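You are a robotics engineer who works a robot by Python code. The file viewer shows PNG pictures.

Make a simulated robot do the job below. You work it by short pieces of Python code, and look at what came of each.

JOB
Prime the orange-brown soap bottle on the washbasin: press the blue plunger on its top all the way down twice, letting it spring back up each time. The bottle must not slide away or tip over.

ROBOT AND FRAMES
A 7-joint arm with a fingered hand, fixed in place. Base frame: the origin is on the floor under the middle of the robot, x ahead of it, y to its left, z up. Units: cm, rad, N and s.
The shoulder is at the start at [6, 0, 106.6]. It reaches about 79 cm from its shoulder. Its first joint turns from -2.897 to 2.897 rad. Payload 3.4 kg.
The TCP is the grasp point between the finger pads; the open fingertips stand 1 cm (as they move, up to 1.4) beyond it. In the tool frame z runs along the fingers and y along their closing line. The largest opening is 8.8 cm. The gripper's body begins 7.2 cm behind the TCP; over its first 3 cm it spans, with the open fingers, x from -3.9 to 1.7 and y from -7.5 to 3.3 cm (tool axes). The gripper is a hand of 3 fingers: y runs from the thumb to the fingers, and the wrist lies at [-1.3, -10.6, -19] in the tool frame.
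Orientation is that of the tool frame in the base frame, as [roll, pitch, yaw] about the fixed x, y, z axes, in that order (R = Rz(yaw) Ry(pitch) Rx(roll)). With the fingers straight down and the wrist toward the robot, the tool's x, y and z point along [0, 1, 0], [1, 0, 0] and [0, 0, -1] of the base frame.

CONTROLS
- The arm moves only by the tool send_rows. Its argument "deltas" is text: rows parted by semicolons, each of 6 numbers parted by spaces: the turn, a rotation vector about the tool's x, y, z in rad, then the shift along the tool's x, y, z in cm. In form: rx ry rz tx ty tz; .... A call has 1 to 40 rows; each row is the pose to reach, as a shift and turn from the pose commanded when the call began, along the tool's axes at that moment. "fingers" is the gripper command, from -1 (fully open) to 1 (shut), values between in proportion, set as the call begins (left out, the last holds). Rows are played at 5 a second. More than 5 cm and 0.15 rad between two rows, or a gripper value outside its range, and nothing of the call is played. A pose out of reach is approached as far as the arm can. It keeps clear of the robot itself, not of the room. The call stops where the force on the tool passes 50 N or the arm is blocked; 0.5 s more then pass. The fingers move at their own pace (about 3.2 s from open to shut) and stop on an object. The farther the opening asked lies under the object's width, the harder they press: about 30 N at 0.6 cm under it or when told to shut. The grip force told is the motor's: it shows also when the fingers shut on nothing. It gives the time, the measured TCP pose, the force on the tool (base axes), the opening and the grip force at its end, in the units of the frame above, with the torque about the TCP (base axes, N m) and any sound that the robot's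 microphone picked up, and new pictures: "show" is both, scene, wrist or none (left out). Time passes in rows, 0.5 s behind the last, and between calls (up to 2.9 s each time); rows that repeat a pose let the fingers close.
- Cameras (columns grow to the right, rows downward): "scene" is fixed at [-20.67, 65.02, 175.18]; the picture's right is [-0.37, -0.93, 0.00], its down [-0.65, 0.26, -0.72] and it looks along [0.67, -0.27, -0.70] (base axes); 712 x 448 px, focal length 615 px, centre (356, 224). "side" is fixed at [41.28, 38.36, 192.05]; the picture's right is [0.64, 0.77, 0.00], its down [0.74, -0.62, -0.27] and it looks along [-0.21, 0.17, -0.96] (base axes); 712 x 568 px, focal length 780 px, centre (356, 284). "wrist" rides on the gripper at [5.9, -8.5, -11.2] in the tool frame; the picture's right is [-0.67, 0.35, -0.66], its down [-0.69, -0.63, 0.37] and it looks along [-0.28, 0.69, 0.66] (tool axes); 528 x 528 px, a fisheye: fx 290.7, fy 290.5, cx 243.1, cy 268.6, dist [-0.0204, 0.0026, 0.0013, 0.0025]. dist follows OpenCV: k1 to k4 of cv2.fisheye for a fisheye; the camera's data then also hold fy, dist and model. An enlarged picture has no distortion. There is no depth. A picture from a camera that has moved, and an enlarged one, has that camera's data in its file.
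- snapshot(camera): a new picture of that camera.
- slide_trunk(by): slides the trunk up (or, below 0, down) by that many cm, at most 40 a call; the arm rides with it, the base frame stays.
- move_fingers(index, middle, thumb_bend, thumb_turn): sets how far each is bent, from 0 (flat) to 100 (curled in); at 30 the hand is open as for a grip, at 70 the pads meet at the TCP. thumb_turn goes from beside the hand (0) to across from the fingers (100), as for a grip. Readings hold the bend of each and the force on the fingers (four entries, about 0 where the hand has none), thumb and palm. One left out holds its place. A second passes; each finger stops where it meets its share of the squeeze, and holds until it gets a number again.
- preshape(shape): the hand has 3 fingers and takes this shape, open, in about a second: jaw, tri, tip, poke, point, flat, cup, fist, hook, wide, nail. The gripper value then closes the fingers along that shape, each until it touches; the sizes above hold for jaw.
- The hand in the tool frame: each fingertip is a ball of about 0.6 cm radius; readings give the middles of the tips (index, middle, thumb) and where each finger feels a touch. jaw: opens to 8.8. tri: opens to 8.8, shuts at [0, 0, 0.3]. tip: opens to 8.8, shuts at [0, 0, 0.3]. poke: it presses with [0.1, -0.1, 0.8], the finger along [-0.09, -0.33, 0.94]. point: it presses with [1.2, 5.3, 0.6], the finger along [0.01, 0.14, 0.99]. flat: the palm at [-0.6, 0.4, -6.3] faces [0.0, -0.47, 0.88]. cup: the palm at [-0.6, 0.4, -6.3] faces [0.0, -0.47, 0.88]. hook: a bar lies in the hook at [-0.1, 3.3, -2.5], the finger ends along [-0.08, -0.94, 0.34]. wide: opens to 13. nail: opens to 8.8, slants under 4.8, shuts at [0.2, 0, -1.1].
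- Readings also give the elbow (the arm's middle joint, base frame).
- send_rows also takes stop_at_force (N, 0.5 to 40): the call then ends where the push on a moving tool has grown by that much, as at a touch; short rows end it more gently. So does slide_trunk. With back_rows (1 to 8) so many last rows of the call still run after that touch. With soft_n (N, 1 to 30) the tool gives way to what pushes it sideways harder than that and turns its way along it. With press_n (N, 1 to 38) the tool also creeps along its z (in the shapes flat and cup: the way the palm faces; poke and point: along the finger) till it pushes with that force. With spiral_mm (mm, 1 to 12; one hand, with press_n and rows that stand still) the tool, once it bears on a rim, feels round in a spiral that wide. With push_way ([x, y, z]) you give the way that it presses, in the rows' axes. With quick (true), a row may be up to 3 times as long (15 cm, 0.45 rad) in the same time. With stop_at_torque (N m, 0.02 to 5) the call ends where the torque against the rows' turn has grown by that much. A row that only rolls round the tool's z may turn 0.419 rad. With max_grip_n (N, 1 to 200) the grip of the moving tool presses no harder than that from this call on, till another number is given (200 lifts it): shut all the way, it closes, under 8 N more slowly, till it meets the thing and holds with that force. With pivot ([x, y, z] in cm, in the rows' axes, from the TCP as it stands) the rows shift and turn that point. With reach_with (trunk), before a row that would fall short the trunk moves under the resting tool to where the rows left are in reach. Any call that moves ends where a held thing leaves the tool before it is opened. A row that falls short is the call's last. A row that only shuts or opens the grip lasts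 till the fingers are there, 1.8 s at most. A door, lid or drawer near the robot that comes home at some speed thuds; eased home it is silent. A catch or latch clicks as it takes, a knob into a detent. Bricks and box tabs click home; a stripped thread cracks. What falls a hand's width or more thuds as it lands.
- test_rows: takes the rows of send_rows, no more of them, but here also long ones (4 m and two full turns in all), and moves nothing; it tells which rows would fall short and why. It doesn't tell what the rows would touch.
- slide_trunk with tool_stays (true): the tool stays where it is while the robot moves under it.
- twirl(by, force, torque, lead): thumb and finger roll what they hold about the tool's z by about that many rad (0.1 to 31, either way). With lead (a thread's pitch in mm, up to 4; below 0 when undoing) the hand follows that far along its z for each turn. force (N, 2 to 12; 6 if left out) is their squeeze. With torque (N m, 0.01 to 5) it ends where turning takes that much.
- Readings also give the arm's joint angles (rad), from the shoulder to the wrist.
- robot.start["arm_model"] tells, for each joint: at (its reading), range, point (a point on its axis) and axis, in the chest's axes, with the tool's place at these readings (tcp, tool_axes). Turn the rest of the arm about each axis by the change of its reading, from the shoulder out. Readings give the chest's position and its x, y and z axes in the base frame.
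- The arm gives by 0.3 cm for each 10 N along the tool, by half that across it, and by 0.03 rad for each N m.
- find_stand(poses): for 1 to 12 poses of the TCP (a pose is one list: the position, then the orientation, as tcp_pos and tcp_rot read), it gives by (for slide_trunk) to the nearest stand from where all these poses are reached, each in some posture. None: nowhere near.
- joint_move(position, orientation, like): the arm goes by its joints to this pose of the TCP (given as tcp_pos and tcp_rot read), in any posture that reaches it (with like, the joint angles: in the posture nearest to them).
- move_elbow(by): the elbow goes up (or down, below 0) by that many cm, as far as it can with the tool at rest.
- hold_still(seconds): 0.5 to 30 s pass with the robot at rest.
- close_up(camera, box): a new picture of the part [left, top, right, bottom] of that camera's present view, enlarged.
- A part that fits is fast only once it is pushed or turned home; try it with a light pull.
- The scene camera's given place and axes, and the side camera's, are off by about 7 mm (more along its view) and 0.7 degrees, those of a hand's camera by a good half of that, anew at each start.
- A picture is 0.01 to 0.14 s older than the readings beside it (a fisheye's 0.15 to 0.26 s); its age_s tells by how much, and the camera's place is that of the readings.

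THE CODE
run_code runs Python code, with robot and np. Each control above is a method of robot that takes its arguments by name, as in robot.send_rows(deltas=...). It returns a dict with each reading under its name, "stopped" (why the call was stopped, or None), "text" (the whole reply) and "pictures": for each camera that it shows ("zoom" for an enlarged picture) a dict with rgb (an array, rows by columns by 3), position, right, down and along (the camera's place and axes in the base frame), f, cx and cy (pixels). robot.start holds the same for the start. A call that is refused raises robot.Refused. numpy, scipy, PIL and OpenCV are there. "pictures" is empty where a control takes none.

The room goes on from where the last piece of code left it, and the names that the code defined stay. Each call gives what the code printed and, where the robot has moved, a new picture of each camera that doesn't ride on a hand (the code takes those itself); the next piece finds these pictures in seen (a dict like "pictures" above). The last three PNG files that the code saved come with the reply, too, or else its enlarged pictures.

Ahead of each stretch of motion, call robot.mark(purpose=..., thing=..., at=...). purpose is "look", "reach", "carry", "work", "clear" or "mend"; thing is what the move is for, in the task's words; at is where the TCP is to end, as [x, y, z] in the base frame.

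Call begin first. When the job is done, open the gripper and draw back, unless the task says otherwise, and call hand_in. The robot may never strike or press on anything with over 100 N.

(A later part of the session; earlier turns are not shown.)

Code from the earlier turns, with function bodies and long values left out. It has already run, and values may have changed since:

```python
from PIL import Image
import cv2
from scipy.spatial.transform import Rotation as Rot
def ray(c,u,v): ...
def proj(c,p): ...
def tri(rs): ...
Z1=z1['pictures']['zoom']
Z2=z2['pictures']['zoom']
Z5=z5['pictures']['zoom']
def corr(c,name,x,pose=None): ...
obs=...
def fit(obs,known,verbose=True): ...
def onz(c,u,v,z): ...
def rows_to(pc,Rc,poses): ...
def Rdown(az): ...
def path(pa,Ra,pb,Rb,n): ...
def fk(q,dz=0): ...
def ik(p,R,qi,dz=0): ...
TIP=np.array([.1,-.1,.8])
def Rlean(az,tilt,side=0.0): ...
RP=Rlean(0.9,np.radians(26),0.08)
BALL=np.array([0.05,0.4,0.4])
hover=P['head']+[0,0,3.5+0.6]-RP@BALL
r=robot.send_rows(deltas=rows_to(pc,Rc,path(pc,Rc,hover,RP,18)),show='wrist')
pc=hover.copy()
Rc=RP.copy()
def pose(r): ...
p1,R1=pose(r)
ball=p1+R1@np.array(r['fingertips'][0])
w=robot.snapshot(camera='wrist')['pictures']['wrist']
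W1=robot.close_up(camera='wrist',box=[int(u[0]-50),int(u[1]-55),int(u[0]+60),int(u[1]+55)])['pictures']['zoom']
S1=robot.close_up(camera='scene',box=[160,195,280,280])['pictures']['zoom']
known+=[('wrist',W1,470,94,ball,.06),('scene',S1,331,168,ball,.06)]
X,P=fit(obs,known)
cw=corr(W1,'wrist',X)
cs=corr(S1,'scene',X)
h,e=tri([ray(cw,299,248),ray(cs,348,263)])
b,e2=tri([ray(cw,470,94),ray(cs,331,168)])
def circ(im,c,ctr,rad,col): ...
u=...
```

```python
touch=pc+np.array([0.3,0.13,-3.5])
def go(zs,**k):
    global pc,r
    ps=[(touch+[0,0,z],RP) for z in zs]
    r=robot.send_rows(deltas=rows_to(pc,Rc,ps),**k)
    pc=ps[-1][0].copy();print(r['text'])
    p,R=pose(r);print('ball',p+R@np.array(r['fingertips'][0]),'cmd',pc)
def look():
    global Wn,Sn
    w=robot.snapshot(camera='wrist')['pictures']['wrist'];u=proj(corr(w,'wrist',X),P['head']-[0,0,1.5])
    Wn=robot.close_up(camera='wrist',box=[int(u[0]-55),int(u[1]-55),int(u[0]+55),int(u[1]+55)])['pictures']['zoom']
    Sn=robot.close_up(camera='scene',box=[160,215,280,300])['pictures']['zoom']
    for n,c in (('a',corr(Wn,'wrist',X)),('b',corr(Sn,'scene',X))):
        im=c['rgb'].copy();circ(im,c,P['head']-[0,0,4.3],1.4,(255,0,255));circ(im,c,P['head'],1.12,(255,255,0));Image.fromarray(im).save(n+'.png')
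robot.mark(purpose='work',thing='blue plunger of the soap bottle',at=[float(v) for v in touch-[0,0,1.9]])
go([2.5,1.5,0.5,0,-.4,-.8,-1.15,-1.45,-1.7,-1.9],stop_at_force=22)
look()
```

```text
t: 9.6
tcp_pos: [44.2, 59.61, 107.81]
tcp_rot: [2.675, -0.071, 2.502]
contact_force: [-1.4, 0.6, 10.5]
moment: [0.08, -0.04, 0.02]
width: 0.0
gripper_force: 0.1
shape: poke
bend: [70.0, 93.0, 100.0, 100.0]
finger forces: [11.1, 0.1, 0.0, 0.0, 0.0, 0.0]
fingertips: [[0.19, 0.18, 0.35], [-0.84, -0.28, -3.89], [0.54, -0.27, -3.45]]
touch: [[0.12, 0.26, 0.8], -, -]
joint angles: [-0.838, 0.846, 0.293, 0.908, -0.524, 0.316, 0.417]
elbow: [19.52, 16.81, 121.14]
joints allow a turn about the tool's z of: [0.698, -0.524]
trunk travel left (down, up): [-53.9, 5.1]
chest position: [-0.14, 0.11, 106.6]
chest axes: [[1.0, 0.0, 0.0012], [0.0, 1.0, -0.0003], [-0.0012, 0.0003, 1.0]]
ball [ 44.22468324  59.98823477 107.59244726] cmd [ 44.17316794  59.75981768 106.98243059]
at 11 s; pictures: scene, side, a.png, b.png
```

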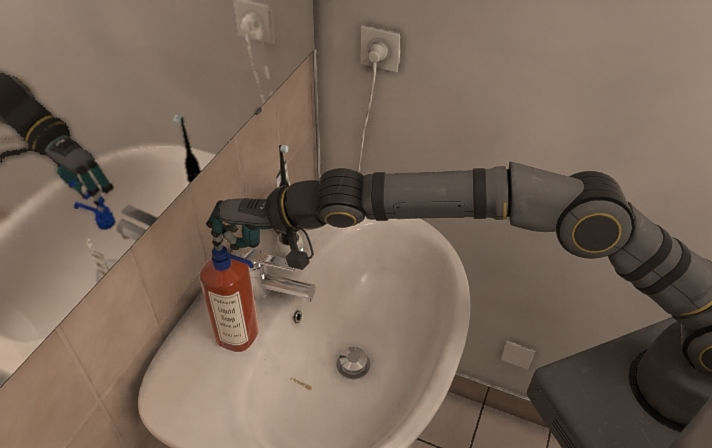

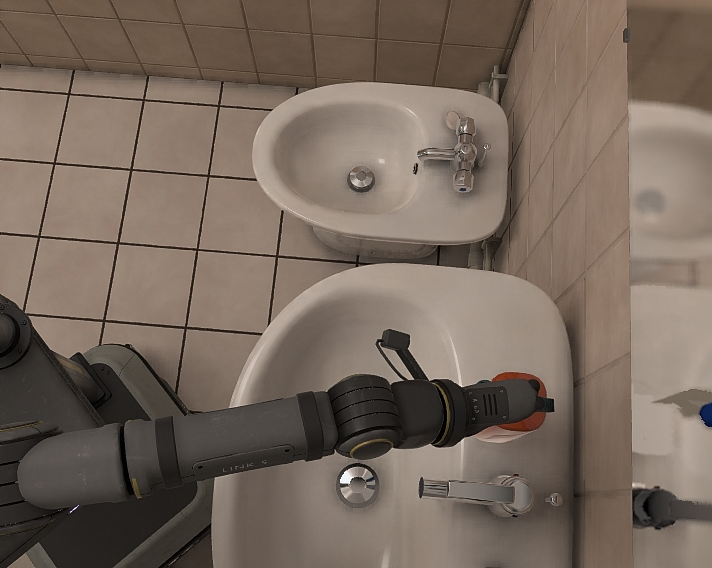

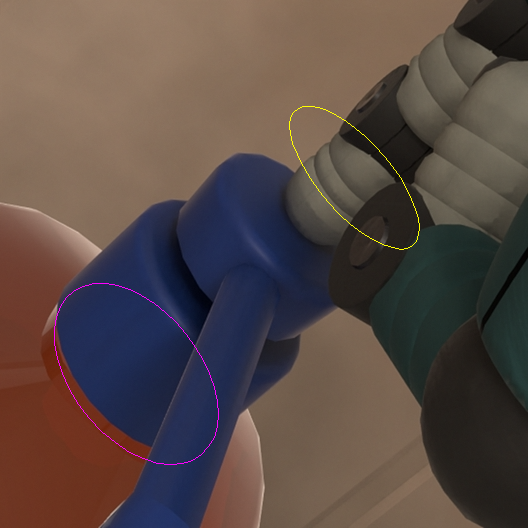

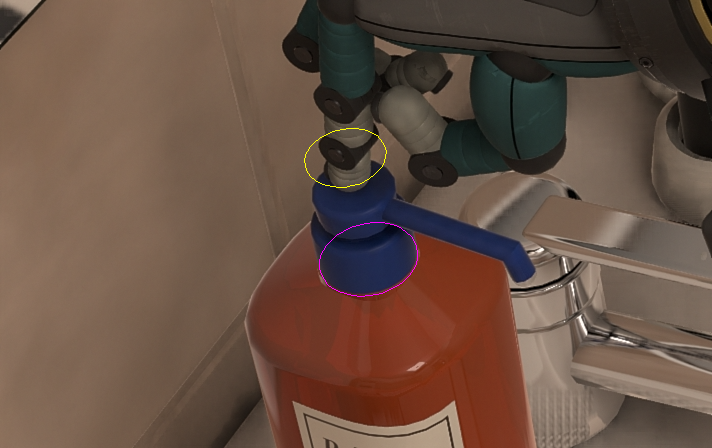

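```python
Sa=Sn
robot.mark(purpose='work',thing='blue plunger of the soap bottle',at=[float(v) for v in touch-[0,0,2.8]])
go([-2.15,-2.4,-2.6,-2.8],stop_at_force=12)
look()
def noz(c):
    im=c['rgb'].astype(int);m=(im[...,2]>im[...,0]+20);m[:,:480]=0
    ys,xs=np.nonzero(m);cc=corr(c,'scene',X);o,d=ray(cc,xs[ys>=ys.max()-1].mean(),ys.max())
    t=np.linalg.norm((P['noz']-o)[:2])/np.linalg.norm(d[:2]);return o+d*t
print(noz(S1),noz(Sa),noz(Sn))
```

```text
t: 13.2
tcp_pos: [44.21, 59.49, 107.64]
tcp_rot: [2.663, -0.072, 2.504]
contact_force: [-1.4, 0.9, 21.3]
moment: [0.17, -0.07, 0.0]
width: 0.0
gripper_force: 0.1
shape: poke
bend: [69.0, 93.0, 100.0, 100.0]
finger forces: [21.4, 0.0, 0.1, 0.0, 0.1, 0.0]
fingertips: [[0.07, 0.23, 0.33], [-0.84, -0.28, -3.89], [0.54, -0.27, -3.45]]
touch: [[0.04, 0.36, 0.86], -, -]
joint angles: [-0.843, 0.836, 0.276, 0.934, -0.529, 0.286, 0.435]
elbow: [19.74, 16.59, 121.52]
joints allow a turn about the tool's z of: [0.698, -0.698]
trunk travel left (down, up): [-53.9, 5.1]
chest position: [-0.25, -0.0, 106.51]
chest axes: [[1.0, 0.0, 0.0018], [0.0, 1.0, 0.0004], [-0.0018, -0.0004, 1.0]]
ball [ 44.35508193  59.8257322  107.45851964] cmd [ 44.17316794  59.75981768 106.08243059]
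[ 40.48344457  56.41399428 106.74327655] [ 40.47899516  56.38114628 105.61199883] [ 40.47718938  56.36785317 105.60813764]
at 14 s; pictures: scene, side, a.png, b.png
```

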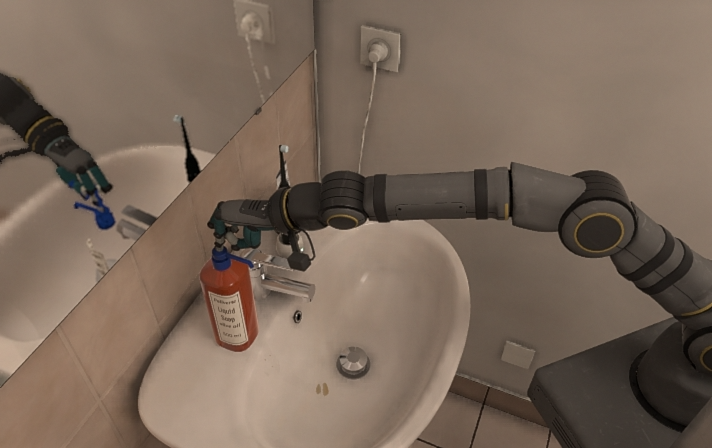

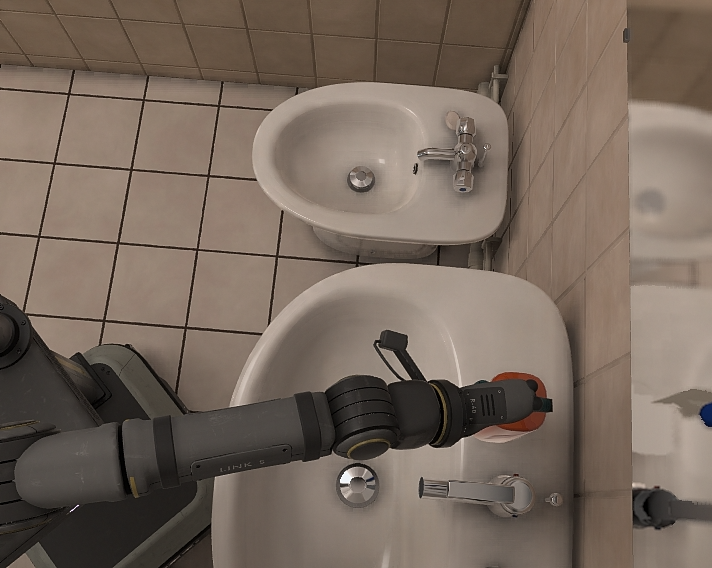

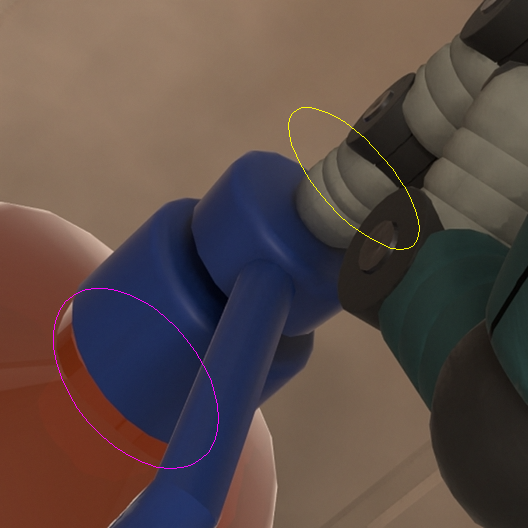

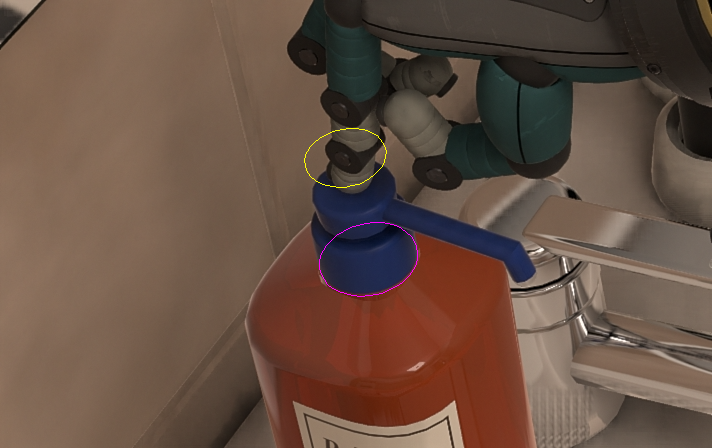

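```python
print(r['stopped'])
robot.mark(purpose='work',thing='blue plunger of the soap bottle',at=[float(v) for v in touch+[0,0,.6]])
go([-2.2,-1.4,-.6,.2,.6])
look();print(noz(S1),noz(Sn))
```

```text
None
t: 15.8
tcp_pos: [44.42, 59.59, 109.43]
tcp_rot: [2.687, -0.071, 2.5]
contact_force: [0.6, -0.2, 0.4]
moment: [-0.03, 0.04, 0.01]
width: 0.0
gripper_force: 0.0
shape: poke
bend: [73.0, 93.0, 100.0, 100.0]
finger forces: [0.0, 0.0, 0.1, 0.0, 0.1, 0.1]
fingertips: [[0.2, -0.34, 0.03], [-0.84, -0.28, -3.89], [0.54, -0.27, -3.45]]
joint angles: [-0.827, 0.846, 0.33, 0.85, -0.504, 0.387, 0.368]
elbow: [19.76, 16.75, 121.53]
joints allow a turn about the tool's z of: [0.698, -0.524]
trunk travel left (down, up): [-53.9, 5.1]
chest position: [0.06, 0.13, 106.49]
chest axes: [[1.0, 0.0, 0.0003], [0.0, 1.0, -0.0014], [-0.0003, 0.0014, 1.0]]
ball [ 44.07522687  59.4827039  109.26838615] cmd [ 44.17316794  59.75981768 109.48243059]
[ 40.48344457  56.41399428 106.74327655] [ 40.47576621  56.3573919  106.79445985]
at 16 s; pictures: scene, side, a.png, b.png
```

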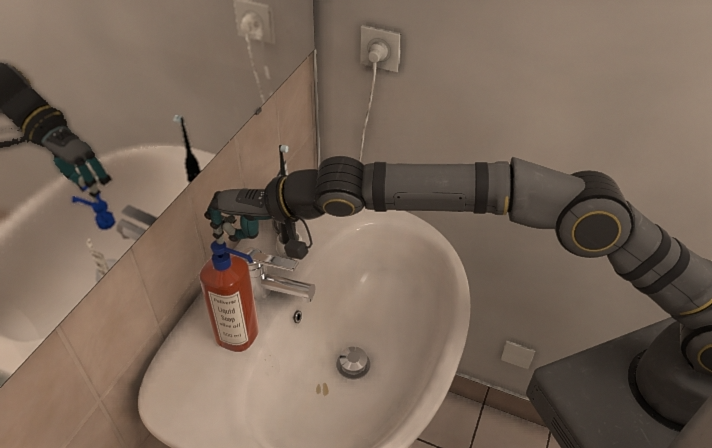

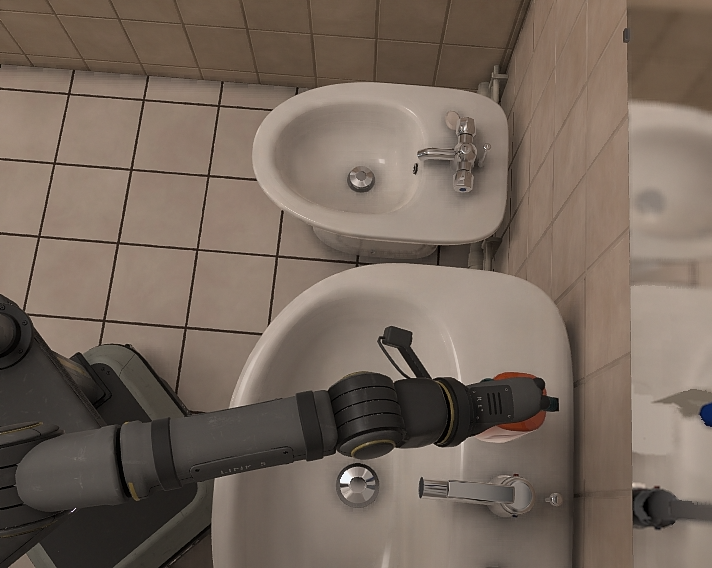

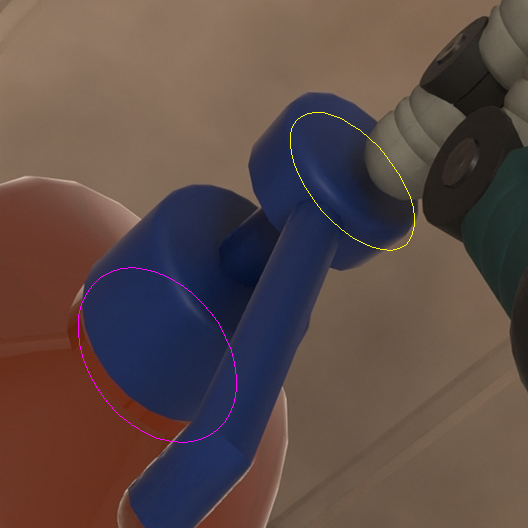

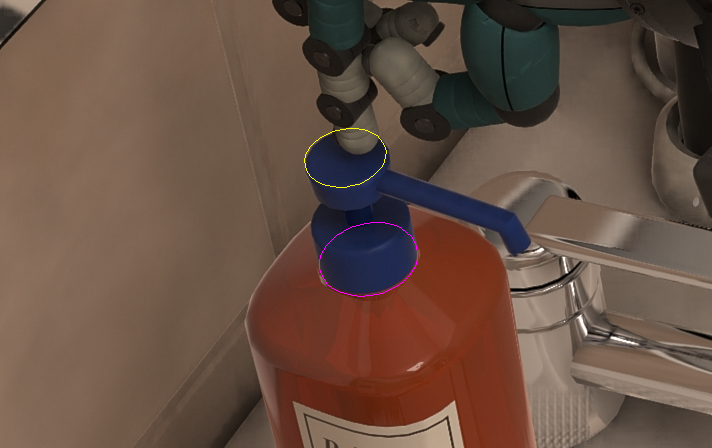

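```python
s=robot.snapshot(camera='wrist');print(s['text'],s.keys())
look()
```

```text
taken dict_keys(['stopped', 'text', 'taken', 'pictures'])
at 16 s; pictures: a.png, b.png
```

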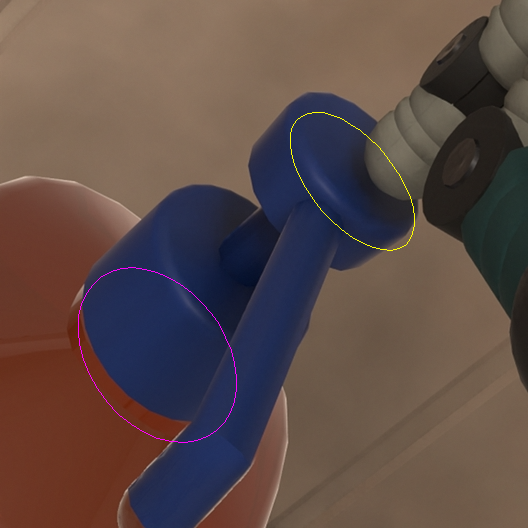

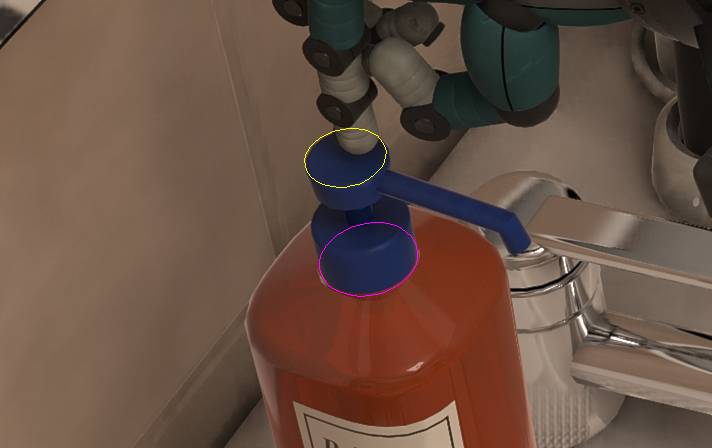

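```python
touch=touch+np.array([0.05,0.3,0])
robot.mark(purpose='work',thing='blue plunger of the soap bottle',at=[float(v) for v in touch-[0,0,2.45]])
go([.3,-.15,-.6,-1.05,-1.5,-1.9,-2.2,-2.45],stop_at_force=22)
look();print(noz(S1),noz(Sa),noz(Sn))
```

```text
t: 17.8
tcp_pos: [44.28, 59.86, 107.7]
tcp_rot: [2.669, -0.074, 2.503]
contact_force: [0.8, -0.5, 16.6]
moment: [0.11, -0.03, -0.01]
width: 0.0
gripper_force: 0.1
shape: poke
bend: [70.0, 93.0, 100.0, 100.0]
finger forces: [17.4, 0.0, 0.0, 0.0, 0.0, 0.0]
fingertips: [[0.21, 0.07, 0.4], [-0.84, -0.28, -3.89], [0.54, -0.27, -3.45]]
touch: [[0.07, 0.18, 0.72], -, -]
joint angles: [-0.846, 0.857, 0.284, 0.895, -0.518, 0.311, 0.417]
elbow: [19.72, 17.03, 121.24]
joints allow a turn about the tool's z of: [0.698, -0.524]
trunk travel left (down, up): [-53.9, 5.1]
chest position: [-0.02, 0.05, 106.5]
chest axes: [[1.0, 0.0, 0.0014], [0.0, 1.0, 0.0002], [-0.0014, -0.0002, 1.0]]
ball [ 44.23827608  60.19536458 107.39212062] cmd [ 44.22316794  60.05981768 106.43243059]
[ 40.48344457  56.41399428 106.74327655] [ 40.47899516  56.38114628 105.61199883] [ 40.47824501  56.37562146 105.61039367]
at 19 s; pictures: scene, side, a.png, b.png
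```

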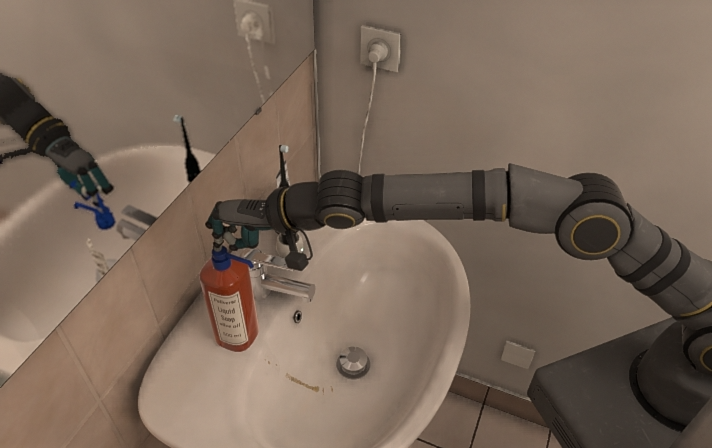

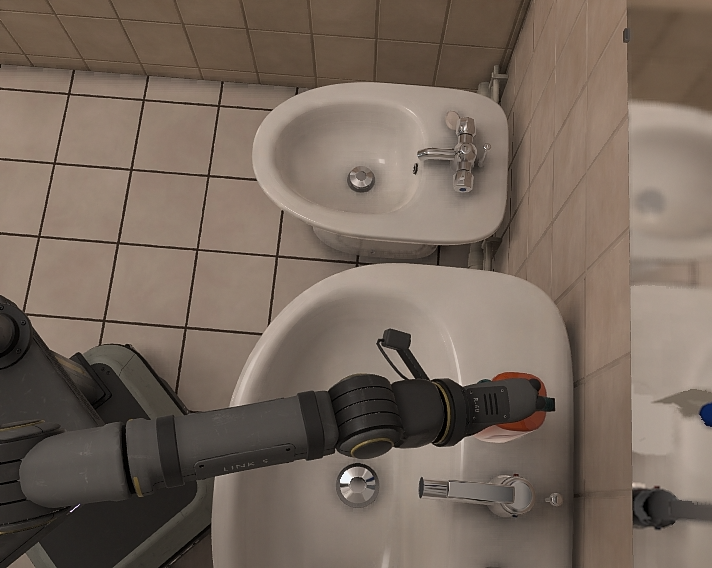

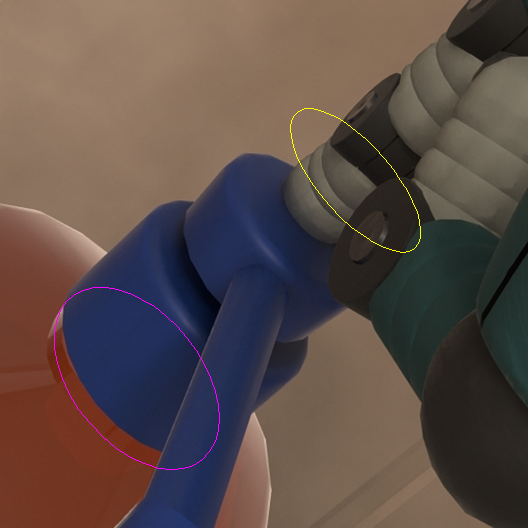

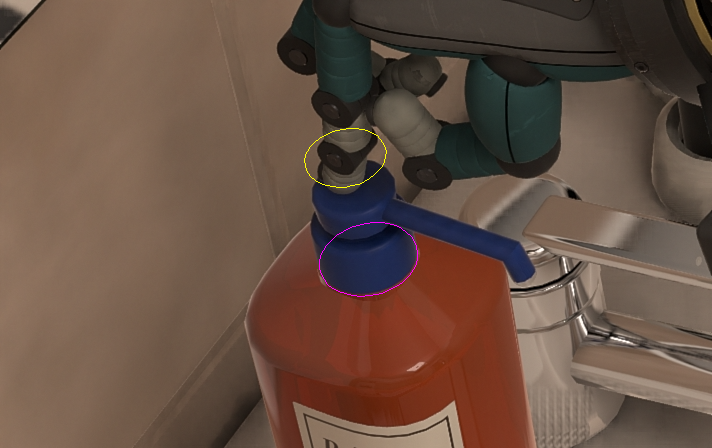

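```python
back=-np.array([np.cos(.9),np.sin(.9),0])
way=[(0,-1.9),(0,-1.1),(0,-.2),(0,1.0),(.5,2.6),(2,4.5),(5,6.3),(9,7.8),(13,8.9),(16,9.6),(17.5,10)]
ps=[(touch+back*b+[0,0,z],RP) for b,z in way]
d=rows_to(pc,Rc,ps);t=robot.test_rows(deltas=d)['text'];print(t)
if t.startswith('every row'):
    robot.mark(purpose='clear',thing='blue plunger of the soap bottle',at=[float(v) for v in ps[-1][0]])
    r=robot.send_rows(deltas=d);pc=ps[-1][0];print(r['stopped'])
    if r['stopped'] is None: r=robot.preshape(shape='jaw')
    print(r['text'])
    Sn=robot.close_up(camera='scene',box=[160,215,280,300])['pictures']['zoom'];print(noz(S1),noz(Sn))
    e1=robot.close_up(camera='scene',box=[170,225,290,365])['pictures']['zoom'];e2=robot.close_up(camera='side',box=[455,350,575,470])['pictures']['zoom']
    Image.fromarray(np.hstack([Z1['rgb'],e1['rgb']])).save('a.png');Image.fromarray(np.hstack([Z2['rgb'],e2['rgb']])).save('b.png')
```

```text
every row is in reach
fingertips at the last pose, as now bent (base frame): [[33.6, 46.6, 118.9], [33.1, 44.0, 122.3], [32.2, 44.9, 121.9]]
None
t: 26.2
tcp_pos: [33.51, 46.34, 118.96]
tcp_rot: [2.685, -0.07, 2.5]
contact_force: [0.1, 0.0, 0.1]
moment: [-0.02, -0.01, 0.0]
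width: 7.88
gripper_force: 0.0
shape: jaw
bend: [32.0, 35.0, 33.0, 97.0]
finger forces: [0.0, 0.0, 0.0, 0.1, 0.0, 0.1]
fingertips: [[0.28, 4.75, 0.25], [-0.91, 4.41, 0.42], [0.0, -4.7, 0.26]]
joint angles: [-0.609, 0.049, 0.429, 1.674, -0.23, 0.328, 0.312]
elbow: [8.8, 3.55, 132.42]
trunk travel left (down, up): [-53.9, 5.1]
chest position: [-0.07, 0.17, 106.69]
chest axes: [[1.0, 0.0, 0.0006], [0.0, 1.0, -0.001], [-0.0006, 0.001, 1.0]]
[ 40.48344457  56.41399428 106.74327655] [ 40.48288248  56.40983725 106.76735103]
at 26 s; pictures: scene, side, a.png, b.png
```

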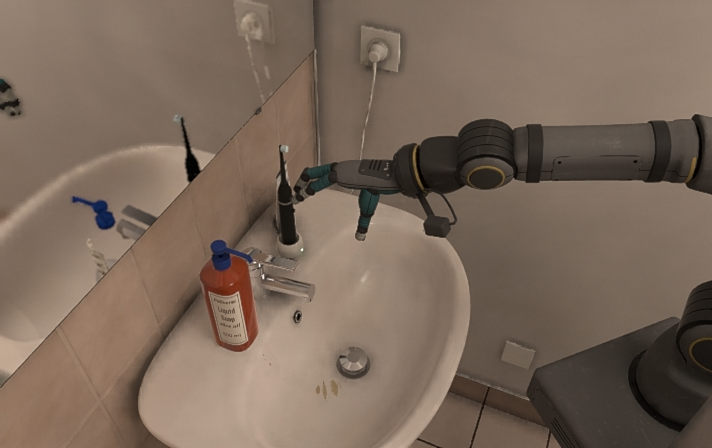

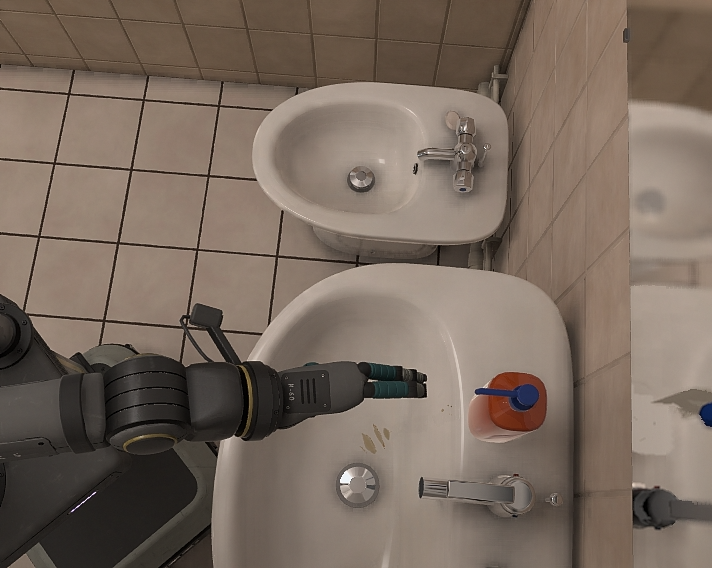

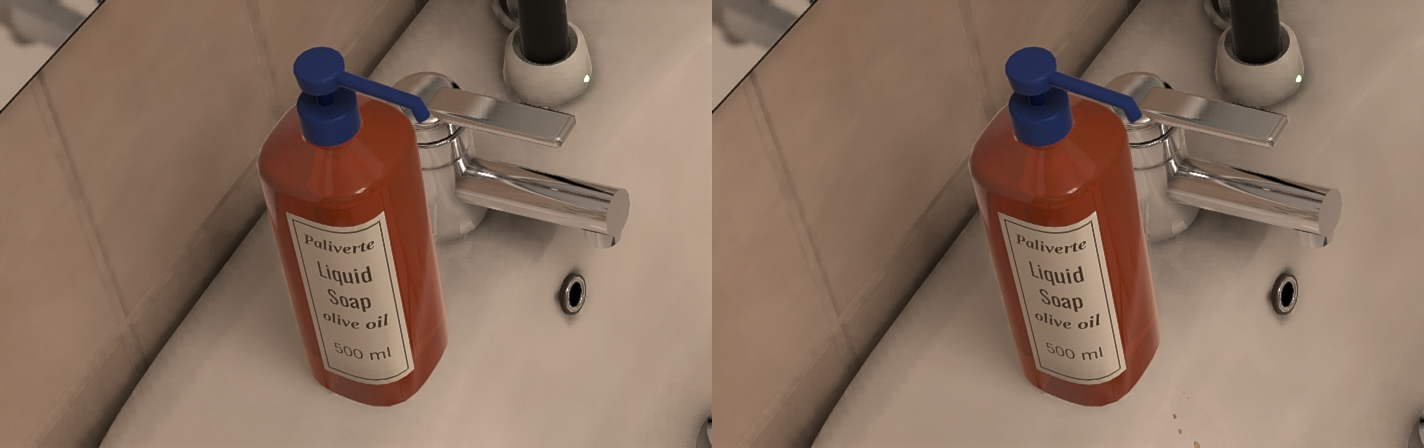

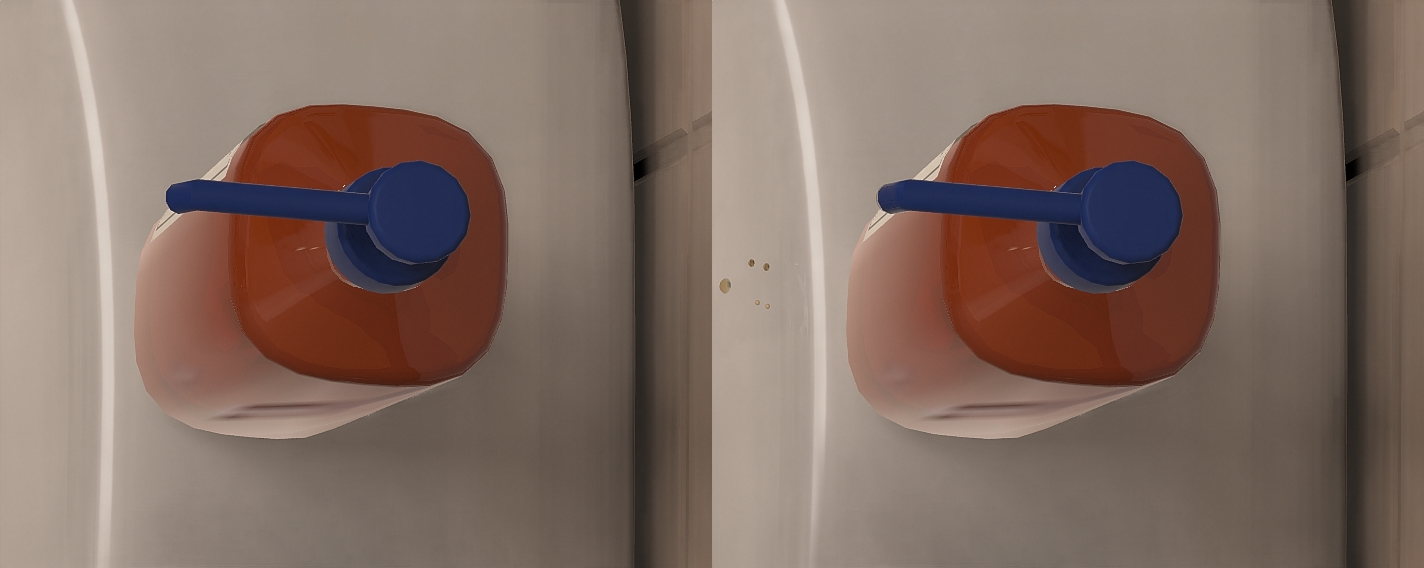

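Request:
hand_in()

```text
Handed in.
```

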